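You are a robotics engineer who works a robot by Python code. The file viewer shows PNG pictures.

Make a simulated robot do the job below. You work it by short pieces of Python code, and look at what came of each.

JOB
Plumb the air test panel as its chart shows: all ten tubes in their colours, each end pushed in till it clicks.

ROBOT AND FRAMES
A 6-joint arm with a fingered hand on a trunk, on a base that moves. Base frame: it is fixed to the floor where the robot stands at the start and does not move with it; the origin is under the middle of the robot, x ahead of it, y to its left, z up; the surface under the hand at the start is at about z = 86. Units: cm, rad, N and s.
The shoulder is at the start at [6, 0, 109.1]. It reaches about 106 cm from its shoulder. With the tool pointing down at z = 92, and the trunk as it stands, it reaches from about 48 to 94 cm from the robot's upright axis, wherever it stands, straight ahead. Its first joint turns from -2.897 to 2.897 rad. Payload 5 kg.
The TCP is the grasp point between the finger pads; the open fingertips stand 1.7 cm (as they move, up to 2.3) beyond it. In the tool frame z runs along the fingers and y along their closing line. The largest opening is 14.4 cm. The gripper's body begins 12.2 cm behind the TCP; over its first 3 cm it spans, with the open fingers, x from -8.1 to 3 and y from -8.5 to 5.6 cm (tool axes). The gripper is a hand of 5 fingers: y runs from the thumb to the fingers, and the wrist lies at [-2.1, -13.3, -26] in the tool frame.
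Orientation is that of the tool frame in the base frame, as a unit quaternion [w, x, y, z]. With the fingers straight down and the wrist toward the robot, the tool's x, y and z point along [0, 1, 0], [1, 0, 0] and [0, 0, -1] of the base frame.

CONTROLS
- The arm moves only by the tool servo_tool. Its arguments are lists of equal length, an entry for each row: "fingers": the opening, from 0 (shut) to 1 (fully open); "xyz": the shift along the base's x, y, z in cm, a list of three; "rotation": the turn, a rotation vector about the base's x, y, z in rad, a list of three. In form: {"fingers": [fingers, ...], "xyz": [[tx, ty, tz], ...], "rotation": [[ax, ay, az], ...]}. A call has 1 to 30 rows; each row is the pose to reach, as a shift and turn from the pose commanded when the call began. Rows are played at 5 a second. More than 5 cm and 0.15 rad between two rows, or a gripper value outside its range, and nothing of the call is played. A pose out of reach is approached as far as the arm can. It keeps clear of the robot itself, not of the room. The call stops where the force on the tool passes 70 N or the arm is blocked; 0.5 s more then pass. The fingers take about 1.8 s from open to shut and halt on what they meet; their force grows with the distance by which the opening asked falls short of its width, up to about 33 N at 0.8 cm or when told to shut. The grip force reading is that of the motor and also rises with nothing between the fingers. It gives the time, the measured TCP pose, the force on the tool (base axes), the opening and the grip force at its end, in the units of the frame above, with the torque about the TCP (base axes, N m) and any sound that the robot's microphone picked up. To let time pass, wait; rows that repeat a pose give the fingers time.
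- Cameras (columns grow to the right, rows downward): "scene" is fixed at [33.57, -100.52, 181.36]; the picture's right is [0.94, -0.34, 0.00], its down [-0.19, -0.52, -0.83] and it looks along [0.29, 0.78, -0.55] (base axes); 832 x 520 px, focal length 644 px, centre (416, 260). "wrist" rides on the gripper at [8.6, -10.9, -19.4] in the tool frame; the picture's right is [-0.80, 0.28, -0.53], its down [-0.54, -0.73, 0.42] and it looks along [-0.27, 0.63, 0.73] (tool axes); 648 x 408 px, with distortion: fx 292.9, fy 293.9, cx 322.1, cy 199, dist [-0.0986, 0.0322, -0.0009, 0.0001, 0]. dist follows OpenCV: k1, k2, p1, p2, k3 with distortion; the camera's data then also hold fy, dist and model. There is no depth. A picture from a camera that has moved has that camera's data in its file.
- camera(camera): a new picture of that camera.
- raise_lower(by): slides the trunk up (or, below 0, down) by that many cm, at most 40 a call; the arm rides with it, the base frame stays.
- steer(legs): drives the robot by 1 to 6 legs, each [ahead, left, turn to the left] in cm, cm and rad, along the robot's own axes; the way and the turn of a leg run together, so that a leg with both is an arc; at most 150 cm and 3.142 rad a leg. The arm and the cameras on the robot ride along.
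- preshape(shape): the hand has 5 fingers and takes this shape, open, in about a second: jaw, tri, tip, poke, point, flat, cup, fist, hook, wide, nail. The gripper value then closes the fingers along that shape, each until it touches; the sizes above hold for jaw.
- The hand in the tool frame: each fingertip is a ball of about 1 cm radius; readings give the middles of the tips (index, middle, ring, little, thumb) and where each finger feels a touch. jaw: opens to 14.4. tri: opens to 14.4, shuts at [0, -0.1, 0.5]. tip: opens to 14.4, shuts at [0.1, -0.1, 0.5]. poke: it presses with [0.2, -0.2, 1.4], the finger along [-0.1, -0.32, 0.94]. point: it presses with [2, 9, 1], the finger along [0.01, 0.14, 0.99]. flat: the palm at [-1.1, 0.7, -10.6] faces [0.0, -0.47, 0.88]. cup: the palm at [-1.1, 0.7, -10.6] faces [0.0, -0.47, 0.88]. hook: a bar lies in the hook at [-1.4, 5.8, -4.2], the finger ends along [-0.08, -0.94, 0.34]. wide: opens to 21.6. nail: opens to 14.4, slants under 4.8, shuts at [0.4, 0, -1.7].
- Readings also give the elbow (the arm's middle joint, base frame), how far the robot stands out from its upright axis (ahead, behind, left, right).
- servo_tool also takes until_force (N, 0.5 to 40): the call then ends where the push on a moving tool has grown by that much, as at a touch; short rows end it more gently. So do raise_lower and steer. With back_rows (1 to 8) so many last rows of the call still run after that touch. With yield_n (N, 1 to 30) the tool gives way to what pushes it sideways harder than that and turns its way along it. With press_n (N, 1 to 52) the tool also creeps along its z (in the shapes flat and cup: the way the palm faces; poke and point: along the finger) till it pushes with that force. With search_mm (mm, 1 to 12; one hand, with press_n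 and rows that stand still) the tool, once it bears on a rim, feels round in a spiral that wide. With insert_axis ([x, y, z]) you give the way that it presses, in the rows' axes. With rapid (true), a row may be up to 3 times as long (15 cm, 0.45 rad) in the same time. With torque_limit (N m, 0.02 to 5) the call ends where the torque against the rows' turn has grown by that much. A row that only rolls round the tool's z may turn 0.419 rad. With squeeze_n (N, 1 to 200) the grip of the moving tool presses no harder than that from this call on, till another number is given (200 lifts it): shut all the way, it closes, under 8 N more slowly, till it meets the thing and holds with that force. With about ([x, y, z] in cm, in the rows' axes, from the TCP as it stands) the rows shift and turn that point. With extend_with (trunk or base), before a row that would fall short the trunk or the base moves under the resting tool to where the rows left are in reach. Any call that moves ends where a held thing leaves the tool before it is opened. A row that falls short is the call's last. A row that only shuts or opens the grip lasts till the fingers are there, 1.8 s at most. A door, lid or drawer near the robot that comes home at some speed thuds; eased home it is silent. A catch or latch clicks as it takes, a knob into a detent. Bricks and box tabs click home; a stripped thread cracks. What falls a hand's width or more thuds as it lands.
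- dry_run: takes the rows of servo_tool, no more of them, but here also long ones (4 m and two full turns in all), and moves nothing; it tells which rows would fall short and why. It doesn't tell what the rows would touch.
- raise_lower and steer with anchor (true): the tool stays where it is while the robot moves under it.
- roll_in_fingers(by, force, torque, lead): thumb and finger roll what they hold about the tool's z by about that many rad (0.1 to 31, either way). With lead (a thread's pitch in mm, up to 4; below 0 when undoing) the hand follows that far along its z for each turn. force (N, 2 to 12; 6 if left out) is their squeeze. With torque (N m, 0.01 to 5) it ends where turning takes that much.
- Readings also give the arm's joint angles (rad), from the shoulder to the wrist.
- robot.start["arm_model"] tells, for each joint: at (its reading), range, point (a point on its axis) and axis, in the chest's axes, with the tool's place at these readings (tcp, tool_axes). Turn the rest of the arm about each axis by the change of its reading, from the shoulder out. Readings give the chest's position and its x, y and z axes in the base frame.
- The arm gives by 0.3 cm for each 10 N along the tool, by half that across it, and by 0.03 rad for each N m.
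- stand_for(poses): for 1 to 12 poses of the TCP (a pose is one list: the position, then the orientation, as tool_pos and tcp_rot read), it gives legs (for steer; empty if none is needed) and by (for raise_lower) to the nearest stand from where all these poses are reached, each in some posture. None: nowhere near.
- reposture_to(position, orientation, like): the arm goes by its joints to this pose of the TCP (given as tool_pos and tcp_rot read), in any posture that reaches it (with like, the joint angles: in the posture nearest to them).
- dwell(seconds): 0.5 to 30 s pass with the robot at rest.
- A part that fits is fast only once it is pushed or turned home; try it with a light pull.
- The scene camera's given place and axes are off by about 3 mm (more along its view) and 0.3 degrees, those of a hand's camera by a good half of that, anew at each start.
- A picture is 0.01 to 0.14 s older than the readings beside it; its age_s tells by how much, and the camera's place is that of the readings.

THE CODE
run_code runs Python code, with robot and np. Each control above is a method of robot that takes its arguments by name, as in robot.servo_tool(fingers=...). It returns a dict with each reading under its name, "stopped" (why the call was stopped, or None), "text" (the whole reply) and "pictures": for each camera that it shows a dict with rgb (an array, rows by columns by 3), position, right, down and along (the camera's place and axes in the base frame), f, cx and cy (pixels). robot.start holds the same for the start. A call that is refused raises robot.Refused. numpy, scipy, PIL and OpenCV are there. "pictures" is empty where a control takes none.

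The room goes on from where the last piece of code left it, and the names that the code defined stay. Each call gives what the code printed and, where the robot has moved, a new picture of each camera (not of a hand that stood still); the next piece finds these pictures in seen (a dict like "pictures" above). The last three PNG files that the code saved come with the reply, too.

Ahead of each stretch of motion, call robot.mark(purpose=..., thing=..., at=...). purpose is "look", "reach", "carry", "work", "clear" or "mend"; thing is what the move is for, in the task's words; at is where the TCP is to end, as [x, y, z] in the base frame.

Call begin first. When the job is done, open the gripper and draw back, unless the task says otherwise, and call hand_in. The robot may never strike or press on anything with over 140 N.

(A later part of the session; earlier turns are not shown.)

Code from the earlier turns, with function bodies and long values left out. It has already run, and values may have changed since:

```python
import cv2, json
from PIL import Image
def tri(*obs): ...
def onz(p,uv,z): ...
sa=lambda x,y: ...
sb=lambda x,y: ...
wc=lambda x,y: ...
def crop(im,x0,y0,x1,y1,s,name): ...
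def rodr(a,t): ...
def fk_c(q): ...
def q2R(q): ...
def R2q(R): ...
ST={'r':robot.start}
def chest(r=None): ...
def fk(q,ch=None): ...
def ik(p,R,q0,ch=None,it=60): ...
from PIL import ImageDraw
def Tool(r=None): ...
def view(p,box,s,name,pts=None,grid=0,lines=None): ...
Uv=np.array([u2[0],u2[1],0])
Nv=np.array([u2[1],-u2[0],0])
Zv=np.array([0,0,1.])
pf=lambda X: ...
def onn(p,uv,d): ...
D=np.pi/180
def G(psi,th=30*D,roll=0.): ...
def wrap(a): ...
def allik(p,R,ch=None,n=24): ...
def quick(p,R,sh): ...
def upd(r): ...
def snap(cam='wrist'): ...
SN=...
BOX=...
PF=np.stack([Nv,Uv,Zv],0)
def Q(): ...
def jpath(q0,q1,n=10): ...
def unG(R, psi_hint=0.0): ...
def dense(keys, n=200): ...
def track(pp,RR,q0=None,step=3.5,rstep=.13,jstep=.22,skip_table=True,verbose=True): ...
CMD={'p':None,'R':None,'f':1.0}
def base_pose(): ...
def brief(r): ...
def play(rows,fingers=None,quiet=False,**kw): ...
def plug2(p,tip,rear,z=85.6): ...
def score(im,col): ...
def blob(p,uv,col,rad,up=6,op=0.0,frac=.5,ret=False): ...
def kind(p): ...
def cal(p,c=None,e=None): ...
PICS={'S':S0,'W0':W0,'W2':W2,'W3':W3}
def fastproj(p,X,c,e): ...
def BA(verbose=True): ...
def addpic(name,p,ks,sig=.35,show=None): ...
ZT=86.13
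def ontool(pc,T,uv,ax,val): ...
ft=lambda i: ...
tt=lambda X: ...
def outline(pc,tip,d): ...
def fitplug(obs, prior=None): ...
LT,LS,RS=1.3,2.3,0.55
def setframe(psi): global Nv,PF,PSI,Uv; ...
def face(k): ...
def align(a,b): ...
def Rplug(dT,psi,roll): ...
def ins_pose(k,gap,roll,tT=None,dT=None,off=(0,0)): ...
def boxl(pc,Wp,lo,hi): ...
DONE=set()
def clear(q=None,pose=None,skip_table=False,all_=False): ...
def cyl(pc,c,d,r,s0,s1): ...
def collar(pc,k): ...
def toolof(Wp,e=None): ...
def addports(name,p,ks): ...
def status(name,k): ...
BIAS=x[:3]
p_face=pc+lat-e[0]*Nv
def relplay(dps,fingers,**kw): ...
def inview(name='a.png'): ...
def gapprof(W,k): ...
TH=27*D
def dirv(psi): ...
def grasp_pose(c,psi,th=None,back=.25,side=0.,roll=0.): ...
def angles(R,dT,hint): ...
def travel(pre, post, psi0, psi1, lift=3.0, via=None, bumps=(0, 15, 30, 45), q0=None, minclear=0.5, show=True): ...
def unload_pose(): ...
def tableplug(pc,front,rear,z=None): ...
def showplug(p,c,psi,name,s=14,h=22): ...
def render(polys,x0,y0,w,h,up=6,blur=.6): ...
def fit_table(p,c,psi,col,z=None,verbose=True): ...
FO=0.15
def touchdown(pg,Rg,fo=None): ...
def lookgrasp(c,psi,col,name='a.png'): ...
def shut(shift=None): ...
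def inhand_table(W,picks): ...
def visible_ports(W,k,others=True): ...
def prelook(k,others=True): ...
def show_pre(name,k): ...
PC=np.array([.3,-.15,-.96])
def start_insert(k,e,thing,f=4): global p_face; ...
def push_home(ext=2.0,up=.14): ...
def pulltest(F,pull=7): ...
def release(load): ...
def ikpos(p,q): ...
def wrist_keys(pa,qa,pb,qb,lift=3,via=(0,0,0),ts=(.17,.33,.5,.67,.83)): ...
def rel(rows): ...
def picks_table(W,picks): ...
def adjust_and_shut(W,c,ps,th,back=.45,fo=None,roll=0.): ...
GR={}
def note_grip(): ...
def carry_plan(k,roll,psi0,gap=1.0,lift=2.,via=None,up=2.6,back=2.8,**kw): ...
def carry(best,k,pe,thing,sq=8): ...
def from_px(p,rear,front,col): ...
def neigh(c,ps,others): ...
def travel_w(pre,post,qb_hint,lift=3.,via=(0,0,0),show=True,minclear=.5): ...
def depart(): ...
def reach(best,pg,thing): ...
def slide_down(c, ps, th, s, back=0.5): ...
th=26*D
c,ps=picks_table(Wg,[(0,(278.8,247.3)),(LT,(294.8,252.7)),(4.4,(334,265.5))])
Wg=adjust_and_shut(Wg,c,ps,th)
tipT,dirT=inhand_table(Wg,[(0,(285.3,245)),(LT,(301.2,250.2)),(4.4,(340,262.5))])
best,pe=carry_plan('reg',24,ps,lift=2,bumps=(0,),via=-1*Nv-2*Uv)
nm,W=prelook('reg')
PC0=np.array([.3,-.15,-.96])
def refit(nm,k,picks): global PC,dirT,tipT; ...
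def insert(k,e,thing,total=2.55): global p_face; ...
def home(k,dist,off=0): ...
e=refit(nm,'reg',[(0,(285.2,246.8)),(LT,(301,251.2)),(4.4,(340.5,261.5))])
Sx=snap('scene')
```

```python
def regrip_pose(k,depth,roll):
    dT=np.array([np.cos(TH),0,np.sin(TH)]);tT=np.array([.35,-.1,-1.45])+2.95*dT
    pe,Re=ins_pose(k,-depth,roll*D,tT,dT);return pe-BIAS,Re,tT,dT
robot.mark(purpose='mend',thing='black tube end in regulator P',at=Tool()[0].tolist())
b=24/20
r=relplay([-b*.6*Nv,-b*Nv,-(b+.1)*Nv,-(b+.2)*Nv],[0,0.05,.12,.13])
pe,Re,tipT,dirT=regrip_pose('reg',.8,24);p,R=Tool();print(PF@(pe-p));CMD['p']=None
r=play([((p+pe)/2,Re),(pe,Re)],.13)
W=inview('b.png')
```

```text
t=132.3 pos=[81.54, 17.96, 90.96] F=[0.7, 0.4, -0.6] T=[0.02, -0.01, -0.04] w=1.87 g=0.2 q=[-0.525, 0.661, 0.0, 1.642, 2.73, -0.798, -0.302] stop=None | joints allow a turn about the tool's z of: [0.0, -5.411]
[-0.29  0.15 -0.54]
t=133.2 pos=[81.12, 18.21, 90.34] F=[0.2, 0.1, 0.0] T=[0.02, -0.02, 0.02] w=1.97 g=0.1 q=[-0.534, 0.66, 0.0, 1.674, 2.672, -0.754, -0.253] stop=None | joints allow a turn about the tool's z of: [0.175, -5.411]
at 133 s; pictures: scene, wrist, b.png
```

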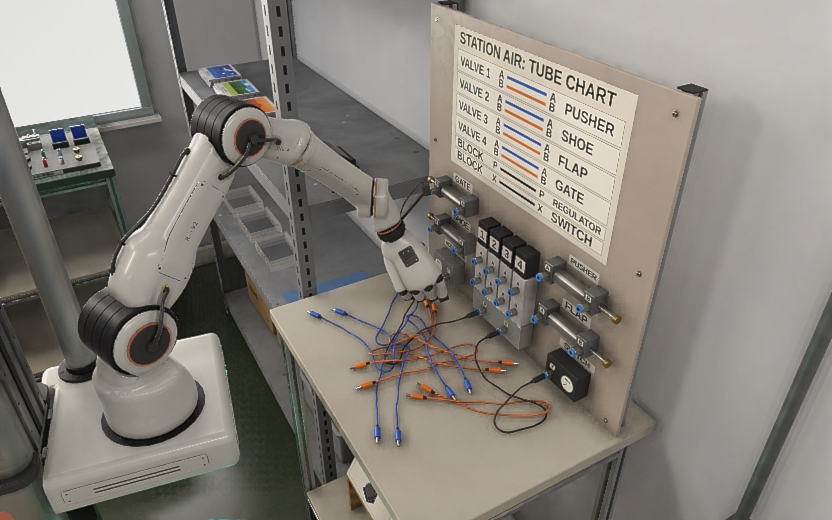

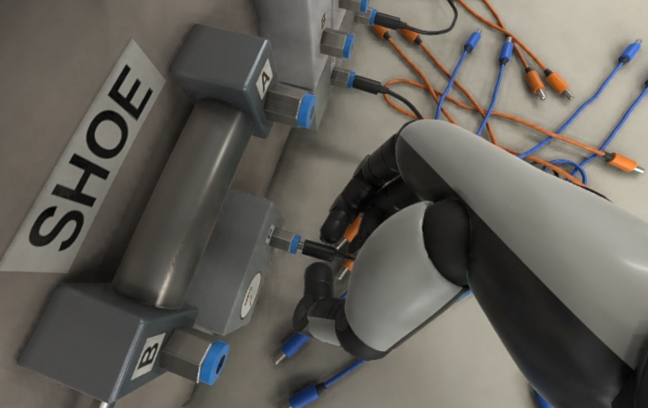

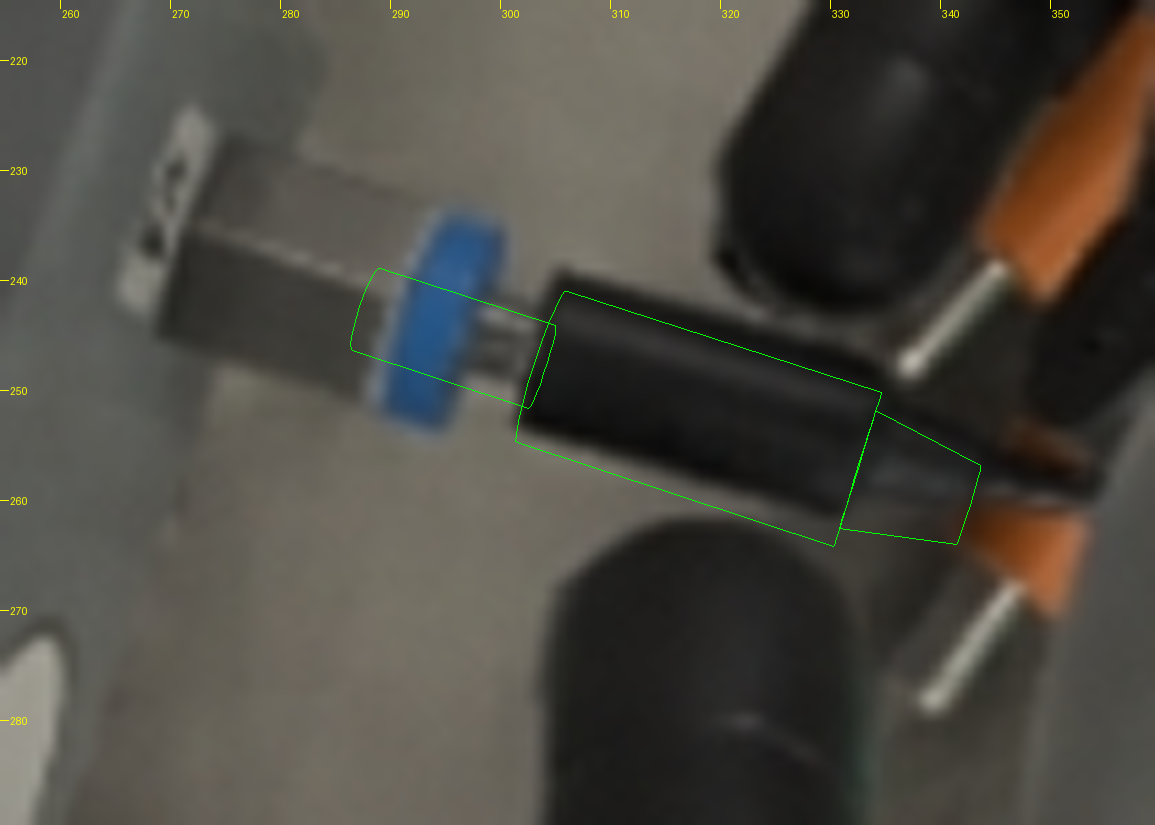

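```python
r=relplay([-.1*Uv]*2,[.08,0],squeeze_n=200);print(r['fingertips'],PF@r['ft_force'])
robot.mark(purpose='work',thing='black tube end into regulator P',at=(Tool()[0]+.8*Nv).tolist())
p_face=Tool()[0]-.8*Nv
r,F=home('reg',1.75)
```

```text
t=134.6 pos=[81.21, 18.15, 90.29] F=[1.5, 0.8, 0.4] T=[-0.04, 0.01, -0.01] w=0.82 g=33.3 q=[-0.531, 0.658, 0.0, 1.676, 2.674, -0.754, -0.257] stop=None | touch: [[0.36, 0.43, -1.67], -, -, -, [0.37, -0.57, -1.64]] | joints allow a turn about the tool's z of: [0.175, -5.411]
[[0.48, 1.23, -1.81], [-1.24, -0.45, -7.68], [-3.5, -1.01, -8.68], [-5.11, -1.0, -9.53], [0.44, -1.39, -1.92]] [1.61 0.54 0.4 ]
t=136.4 pos=[81.98, 18.07, 90.47] F=[-26.5, -5.0, 3.3] T=[0.02, -0.26, -0.32] w=0.63 g=32.9 q=[-0.527, 0.679, 0.0, 1.637, 2.69, -0.775, -0.265] stop=None | touch: [[0.39, 0.42, -1.38], -, -, -, [-0.22, -0.56, -1.64]] | joints allow a turn about the tool's z of: [0.0, -5.411]
depth [ 1.55 -0.21  0.18] F [-26.96  -0.57   3.3 ] [[0.52, 1.22, -1.63], [-1.16, -0.29, -8.27], [-3.47, -0.68, -9.3], [-5.28, -0.85, -9.99], [-0.3, -1.31, -2.0]] HEARD None
at 136 s; pictures: scene, wrist, b.png
```

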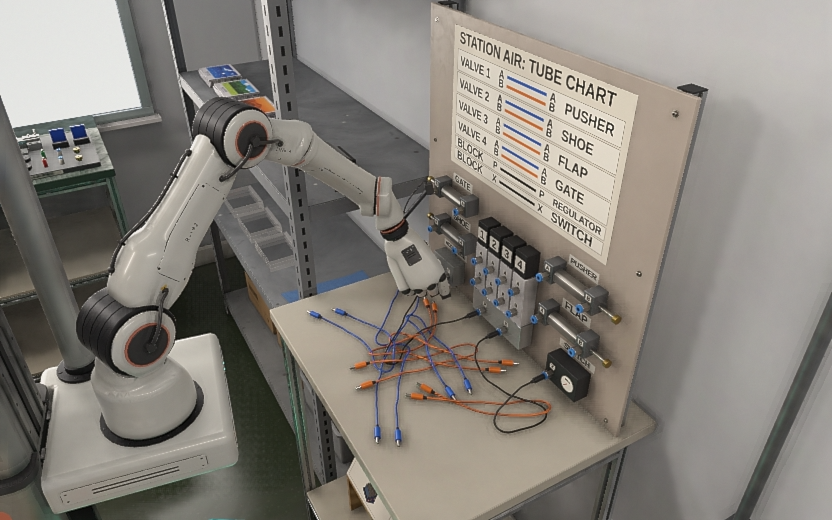

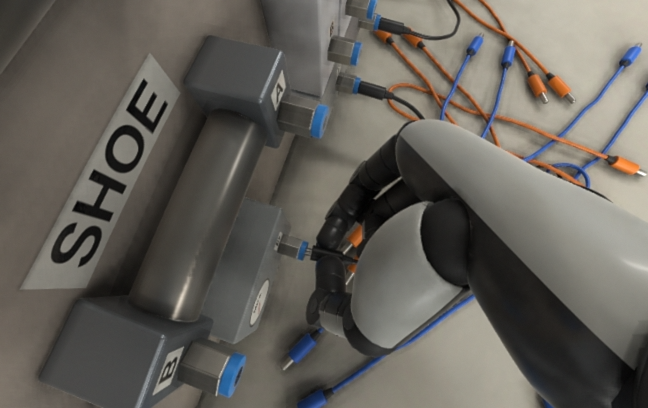

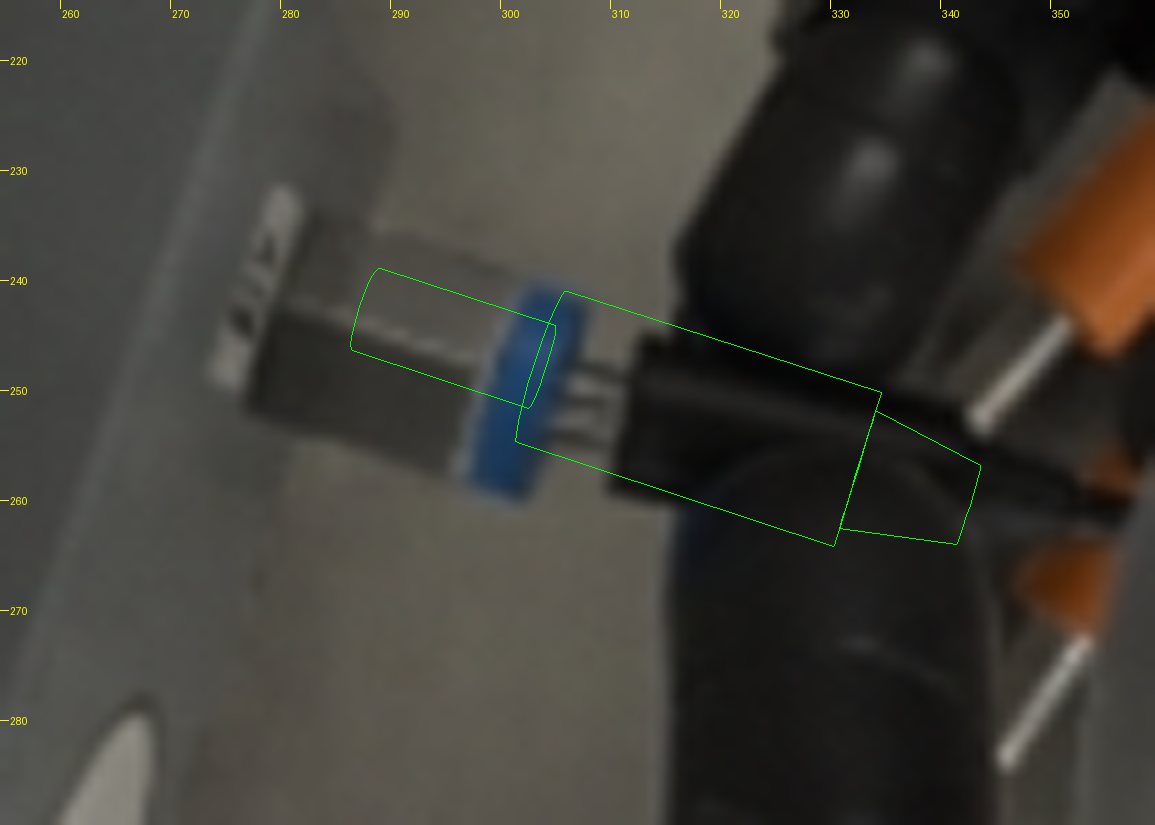

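```python
def moment(k,r=None):
    r=r or ST['r']; p,R=Tool(r); F=np.array(r['ft_force']);T=np.array(r['wrist_torque'])
    M=T+np.cross((p-(face(k)+.4*Nv-BIAS))/100,F); print('F',PF@F,'M at hole (n,u,z)',np.round(PF@M,3)); return PF@F,PF@M
F,M=moment('reg')
d=.17*Uv+.05*Zv
r=relplay([d*.5,d,d+.1*Nv,d+.1*Nv],0.0)
F,M=moment('reg');print(r['fingertips'],r.get('heard'));W=inview('b.png')
```

```text
F [-26.96  -0.57   3.3 ] M at hole (n,u,z) [-0.02  0.14 -0.21]
t=137.4 pos=[81.99, 18.06, 90.55] F=[-26.4, -6.8, 1.8] T=[0.07, -0.25, -0.3] w=0.63 g=32.7 q=[-0.527, 0.681, 0.0, 1.634, 2.693, -0.78, -0.265] stop=None | touch: [[0.47, 0.49, -1.3], -, -, -, [-0.36, -0.48, -1.76]] | joints allow a turn about the tool's z of: [0.0, -5.411]
F [-27.16  -2.36   1.8 ] M at hole (n,u,z) [ 0.01  0.1  -0.16]
[[0.52, 1.22, -1.63], [-1.16, -0.29, -8.27], [-3.47, -0.68, -9.3], [-5.28, -0.85, -9.99], [-0.38, -1.25, -2.04]] None
at 137 s; pictures: scene, wrist, b.png
```

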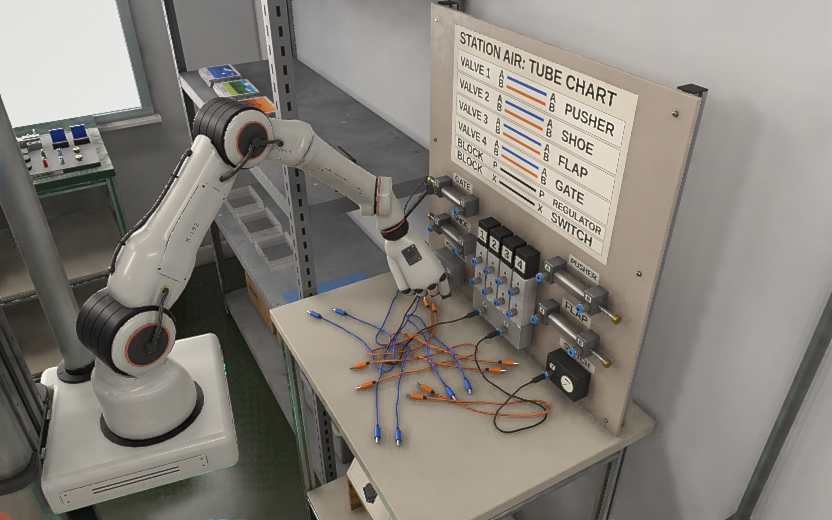

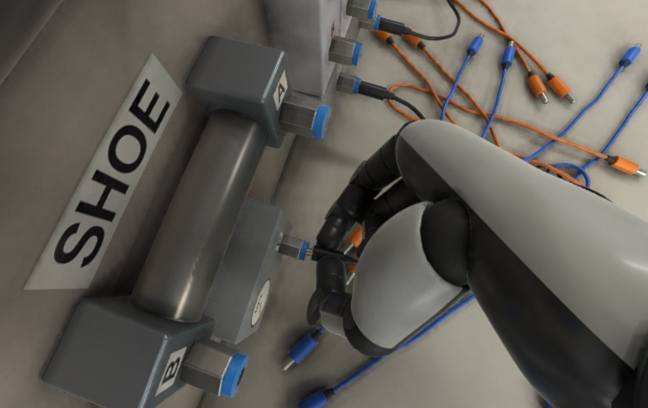

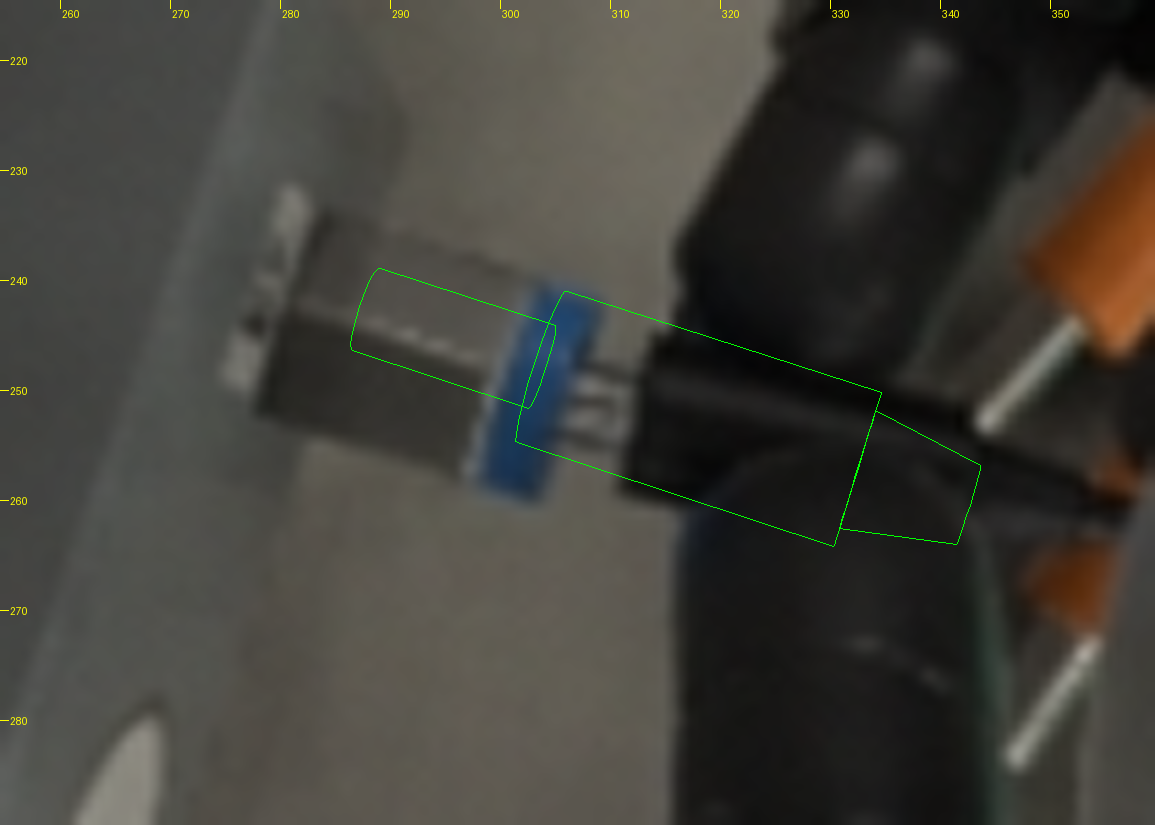

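```python
d=.45*Uv+.13*Zv
r=relplay([d*.33,d*.66,d,d],0.0)
F,M=moment('reg');print(r['fingertips'],r.get('heard'));W=inview('b.png')
```

```text
t=138.3 pos=[81.93, 18.13, 90.55] F=[-23.3, -12.6, 0.5] T=[0.1, -0.21, -0.3] w=0.64 g=33.1 q=[-0.529, 0.682, 0.0, 1.627, 2.7, -0.787, -0.265] stop=None | touch: [[0.45, 0.61, -1.27], -, -, -, [-0.27, -0.52, -1.71]] | joints allow a turn about the tool's z of: [0.0, -5.411]
F [-25.06  -8.59   0.5 ] M at hole (n,u,z) [-0.04  0.09 -0.06]
[[0.52, 1.22, -1.63], [-1.16, -0.29, -8.27], [-3.47, -0.68, -9.3], [-5.28, -0.85, -9.99], [-0.38, -1.25, -2.04]] None
at 138 s; pictures: scene, wrist, b.png
```

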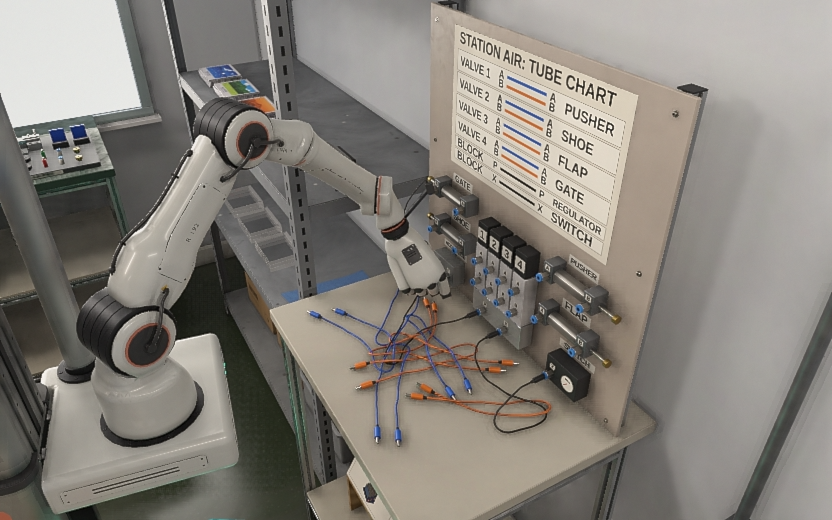

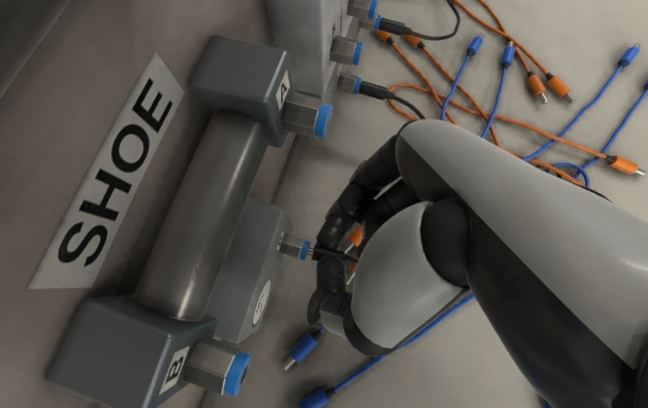

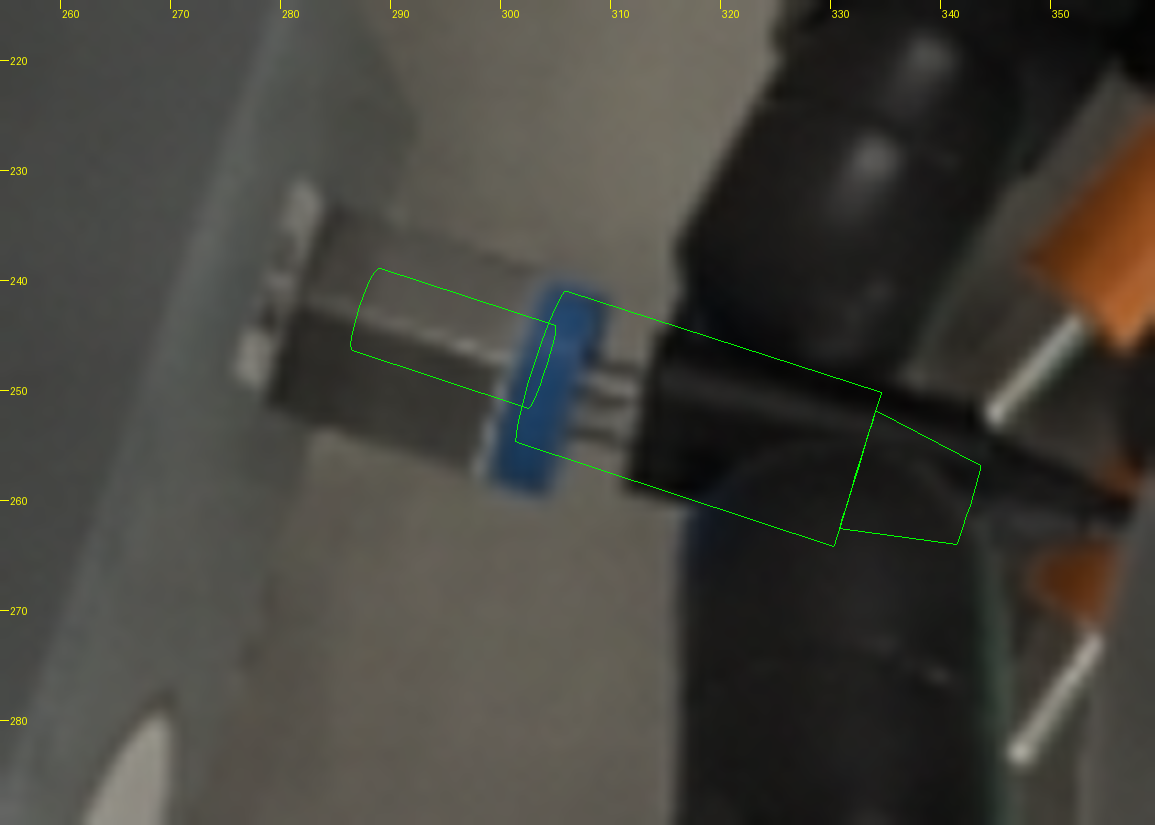

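```python
def twistplay(steps,fingers=0.0,**kw):
    # steps: (shift, angle about the rolled vertical through the pinch)
    p,R=Tool(); a=np.cross(R[:,1],Nv); a/=np.linalg.norm(a); a*=np.sign(a[2]); piv=R@np.array([.2,-.1,-1.3])
    r=upd(robot.servo_tool(fingers=[fingers]*len(steps),xyz=[(d+piv-rodr(a,t)@piv).tolist() for d,t in steps],rotation=[(a*t).tolist() for d,t in steps],**kw))
    CMD['p']=None;CMD['R']=None;print(brief(r));return r
d=-.5*Uv-.08*Zv
r=twistplay([(d*.3,-3*D),(d*.6,-6*D),(d*.85+.1*Nv,-9*D),(d+.2*Nv,-11*D),(d+.3*Nv,-11*D),(d+.3*Nv,-11*D)])
F,M=moment('reg');print(r['fingertips'],r.get('heard'));W=inview('b.png')
```

```text
t=139.7 pos=[82.39, 18.15, 90.62] F=[-22.4, -1.6, 4.0] T=[0.0, -0.19, -0.05] w=0.57 g=32.6 q=[-0.545, 0.744, 0.0, 1.499, 2.85, -0.984, -0.161] stop=None | touch: [[0.25, 0.57, -1.49], -, -, -, [-0.01, -0.53, -1.27]] | joints allow a turn about the tool's z of: [0.0, -5.585] | heard: snap
F [-22.36   2.11   4.  ] M at hole (n,u,z) [0.01 0.11 0.02]
[[0.52, 1.22, -1.63], [-1.16, -0.29, -8.27], [-3.47, -0.68, -9.3], [-5.28, -0.85, -9.99], [-0.38, -1.25, -2.04]] snap
at 140 s; pictures: scene, wrist, b.png
```

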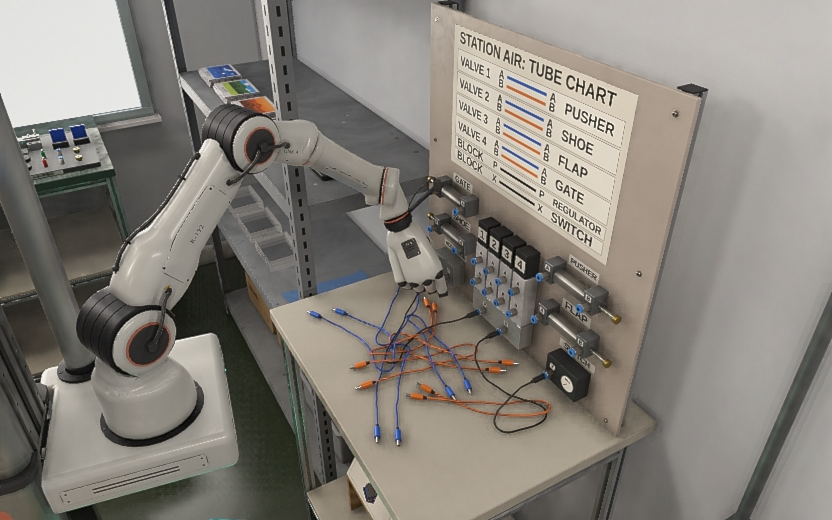

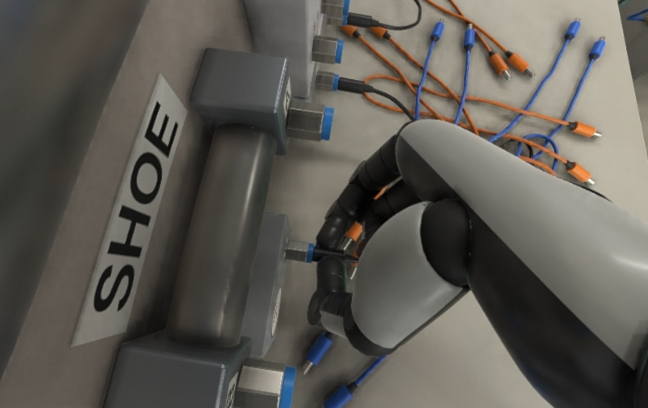

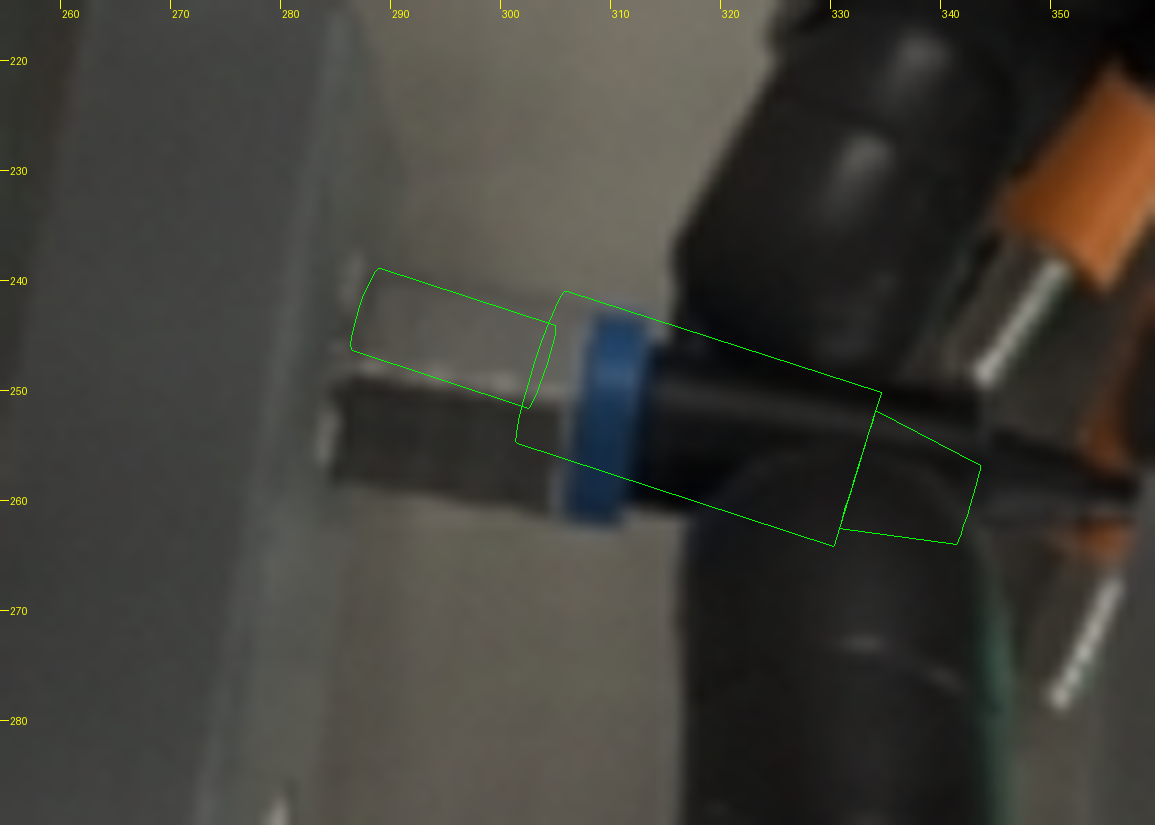

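```python
DONE.add('reg');Freg=F
Sx=snap('scene')
def findplugs(p,col,box=(285,262,660,519),minA=14):
    s=score(p['rgb'],col); m=(s>(55 if col=='blue' else 60)).astype(np.uint8)
    m=cv2.resize(m,None,fx=3,fy=3,interpolation=cv2.INTER_NEAREST); m=cv2.morphologyEx(m,cv2.MORPH_OPEN,cv2.getStructuringElement(cv2.MORPH_ELLIPSE,(11,11)))
    n,lab,st,ce=cv2.connectedComponentsWithStats(m);out=[]
    for i in range(1,n):
        uv=(ce[i]+.5)/3-.5
        if st[i,4]/9>=minA and box[0]<uv[0]<box[2] and box[1]<uv[1]<box[3]: out.append((uv.round(1),round(st[i,4]/9)))
    return out
PLG={}
for n,(a,b,col) in {'o1':((427,305),(424,299),'orange'),'o2':((434.5,310),(433.5,303),'orange'),'o3':((365,363),(355,366),'orange'),'o4':((371,382.5),(360,386),'orange'),'o5':((501,361.5),(512,362.5),'orange'),'o6':((489,369),(499,369.5),'orange'),'o7':((430,391),(420,385.5),'orange'),'o8':((422,396.5),(411,395.5),'orange'),
 'b3':((342,313),(334,310),'blue'),'b4':((318,316),(310,313),'blue'),'b5':((465.5,379),(468.5,389),'blue'),'b6':((446,387),(452,395),'blue'),'b7':((376.5,427),(376.5,437),'blue'),'b8':((397,429),(397.5,439),'blue')}.items():
    print(n,end=' ');PLG[n]=from_px(Sx,a,b,col)
def topview(p,name,s=14,n0=44,n1=92,u0=22,u1=-53,z=None):
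    nn,uu=np.meshgrid(np.arange(n1,n0,-1/s),np.arange(u0,u1,-1/s),indexing='ij')
    X=nn[...,None]*Nv+uu[...,None]*Uv+(z or ZT+.3)*Zv; pc=cal(p)
    uv=fastproj(pc,X.reshape(-1,3),np.zeros(6),np.zeros(6)).reshape(*nn.shape,2).astype(np.float32)
    im=Image.fromarray(cv2.remap(p['rgb'],uv[...,0],uv[...,1],cv2.INTER_CUBIC));d=ImageDraw.Draw(im)
    for n in range(50,n1,10): d.text((2,(n1-n)*s),'n%d'%n,fill=(255,255,0));d.line([0,(n1-n)*s,10,(n1-n)*s],fill=(255,255,0))
    for u in range(20,u1,-10): d.text(((u0-u)*s,im.size[1]-12),'u%d'%u,fill=(255,255,0));d.line([(u0-u)*s,im.size[1]-22,(u0-u)*s,im.size[1]-12],fill=(255,255,0))
    im.save(name)
topview(Sx,'a.png',s=18)
```

```text
o1 plug [78.82 16.47 86.7 ] nuz [80.46  3.27 86.7 ] psi 73.0 corr 0.839
o2 plug [80.02 14.06 86.7 ] nuz [81.24  0.69 86.7 ] psi 72.9 corr 0.777
o3 plug [57.65  0.63 86.7 ] nuz [56.97 -8.87 86.7 ] psi -175.7 corr 0.973
o4 plug [57.22 -5.5  86.7 ] nuz [ 55.54 -14.85  86.7 ] psi -174.7 corr 0.975
o5 plug [87.61 -9.62 86.7 ] nuz [ 84.83 -23.91  86.7 ] psi -31.7 corr 0.955
o6 plug [ 83.99 -10.73  86.7 ] nuz [ 81.08 -24.41  86.7 ] psi -27.2 corr 0.958
o7 plug [ 68.37 -10.8   86.7 ] nuz [ 65.66 -21.91  86.7 ] psi 119.7 corr 0.949
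o8 plug [ 65.77 -12.3   86.7 ] nuz [ 62.85 -22.96  86.7 ] psi 144.2 corr 0.953
b3 plug [58.18 20.1  86.7 ] nuz [60.7  10.24 86.7 ] psi 129.4 corr 0.951
b4 plug [52.26 21.23 86.7 ] nuz [55.05 12.33 86.7 ] psi 123.8 corr 0.962
b5 plug [ 76.75 -12.68  86.7 ] nuz [ 73.62 -25.15  86.7 ] psi -99.2 corr 0.929
b6 plug [ 72.5  -13.26  86.7 ] nuz [ 69.33 -25.02  86.7 ] psi -86.2 corr 0.937
b7 plug [ 55.54 -18.33  86.7 ] nuz [ 51.76 -27.22  86.7 ] psi -106.7 corr 0.920
b8 plug [ 58.98 -20.4   86.7 ] nuz [ 54.81 -29.83  86.7 ] psi -104.0 corr 0.931
at 140 s; pictures: a.png
```

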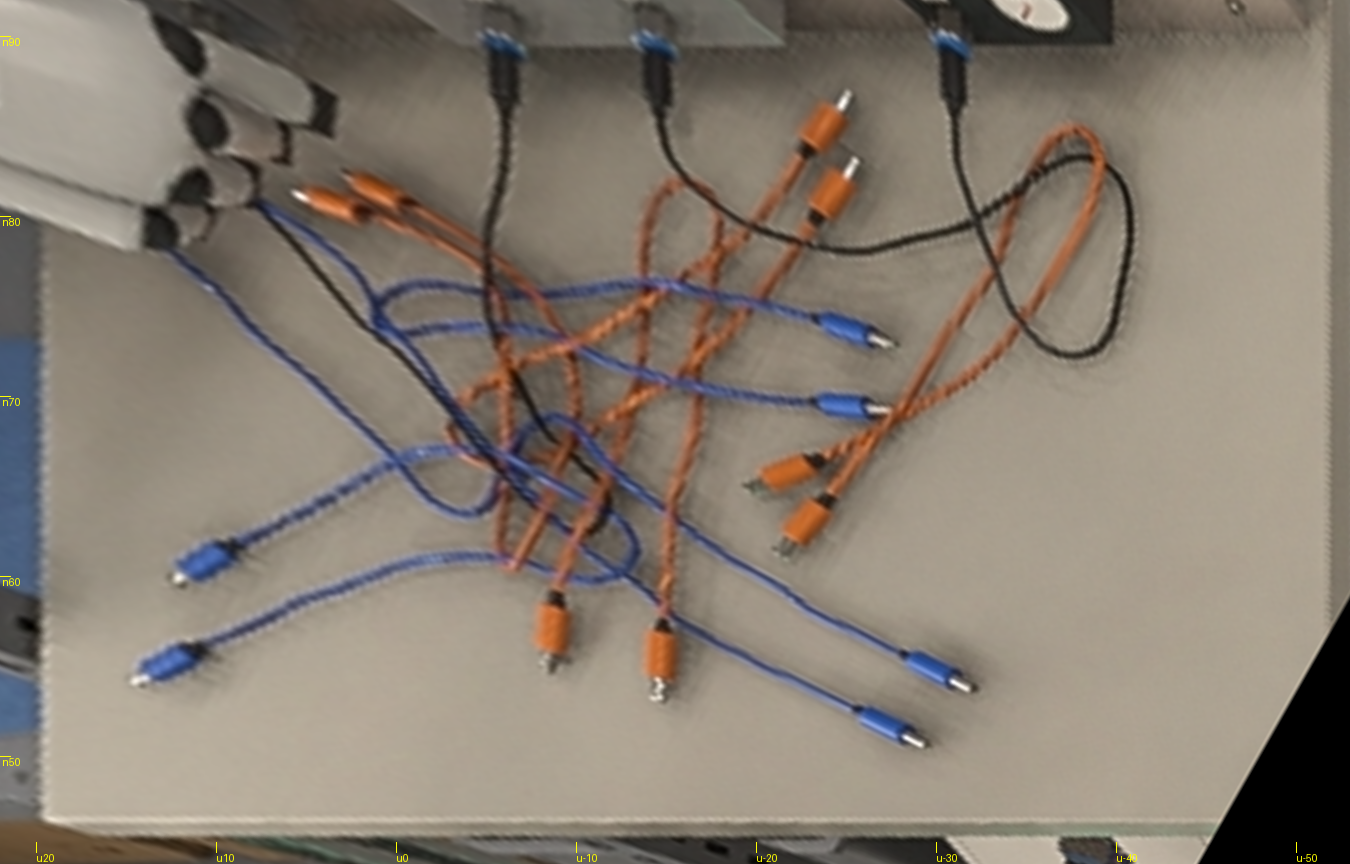

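```python
c1,ps1=PLG['o1'];th=25*D
pg,Rg=grasp_pose(c1,ps1,th,back=.45);d=dirv(ps1)
ss=allik(pg,Rg,n=20);print(*ss,clear(ss[0],skip_table=True,all_=True))
r=release(-Freg[0]);W=inview('b.png')
p,R=Tool();R2=rodr(Zv,6*D)@R
pre=[(p,R),(p-1.3*R[:,2]-.5*Nv,rodr(Zv,3*D)@R),(p-2.8*R[:,2]-2.2*Nv,R2)]
hover=pg-4*d+[0,0,7.0]
best=travel_w(pre,[(hover,Rg)],ss[0],lift=.5,via=-1*Nv)
if best:
    r=reach(best,pg,'orange tube end')
    W=snap();W['tool']=toolof(W);view(W,(200,120,420,380),5,'a.png',None,10)
```

```text
[-0.38  0.64  0.    1.98  0.52 -0.3   0.42] [-0.38  0.64  0.    1.99 -2.77  0.3  -2.87] [(1.3, 'table:thb2'), (1.6, 'parts:kn1'), (2.6, 'P:kn4'), (3.1, 'reg:idx2')]
t=141.1 pos=[82.11, 18.24, 90.43] F=[-0.2, 0.1, -0.6] T=[0.01, 0.01, -0.02] w=2.12 g=0.1 q=[-0.545, 0.733, 0.0, 1.511, 2.857, -0.984, -0.164] stop=None | joints allow a turn about the tool's z of: [0.0, -5.585]
{'ok': True, 'n': 15, 'lim': 0.0, 'minj6': 0.18, 'clear': (0.6, 'parts:cam'), 'qend': array([-0.31,  0.43,  0.  ,  2.09,  0.47, -0.18,  0.35])}
at 141 s; pictures: scene, wrist, b.png
```

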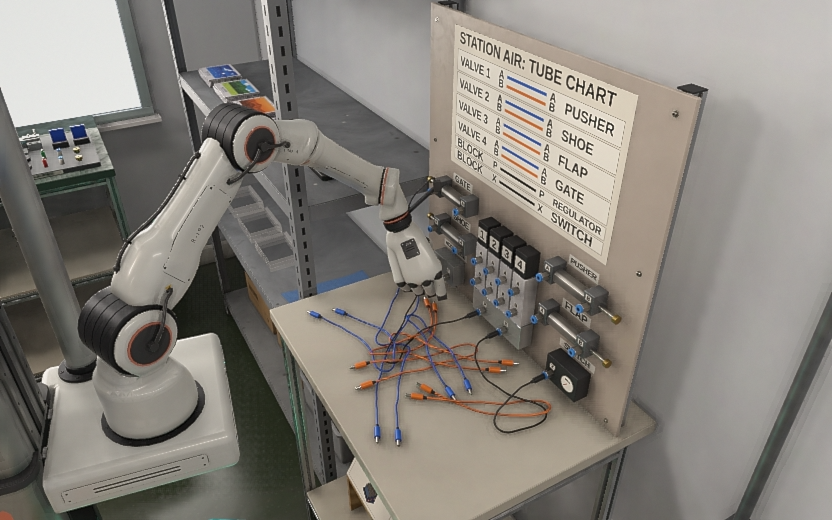

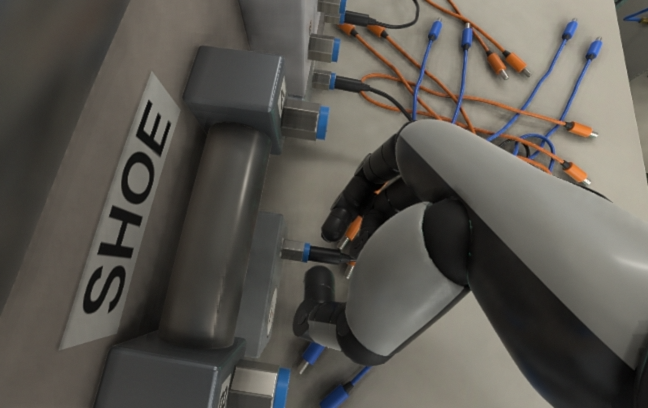

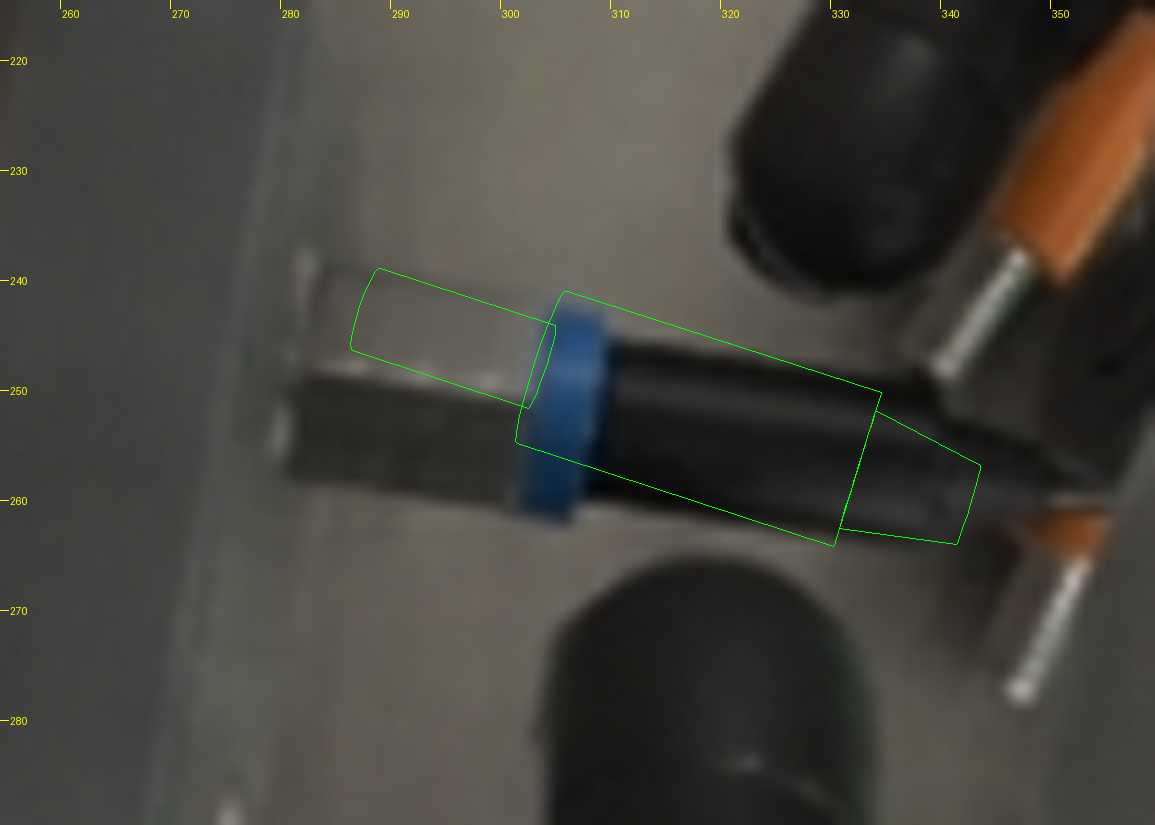

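```python
print(PC,PC0,FO,TH/D,BOX.keys(),SN)
S=snap('scene')
topview(S,'b.png')
view(S,(260,130,700,520),3,'a.png')
```

```text
[ 0.3  -0.15 -0.96] [ 0.3  -0.15 -0.96] 0.15 27.0 dict_keys(['table', 'panel', 'parts', 'board', 'post', 'board2']) ['idx', 'thb', 'idx2', 'kn1', 'kn2', 'kn4', 'lit', 'mid', 'thb2', 'thb3', 'palm1', 'palm2', 'carp', 'wrist', 'cam', 'fa1', 'fa2', 'fa3', 'fa4']
at 141 s; pictures: b.png, a.png
```

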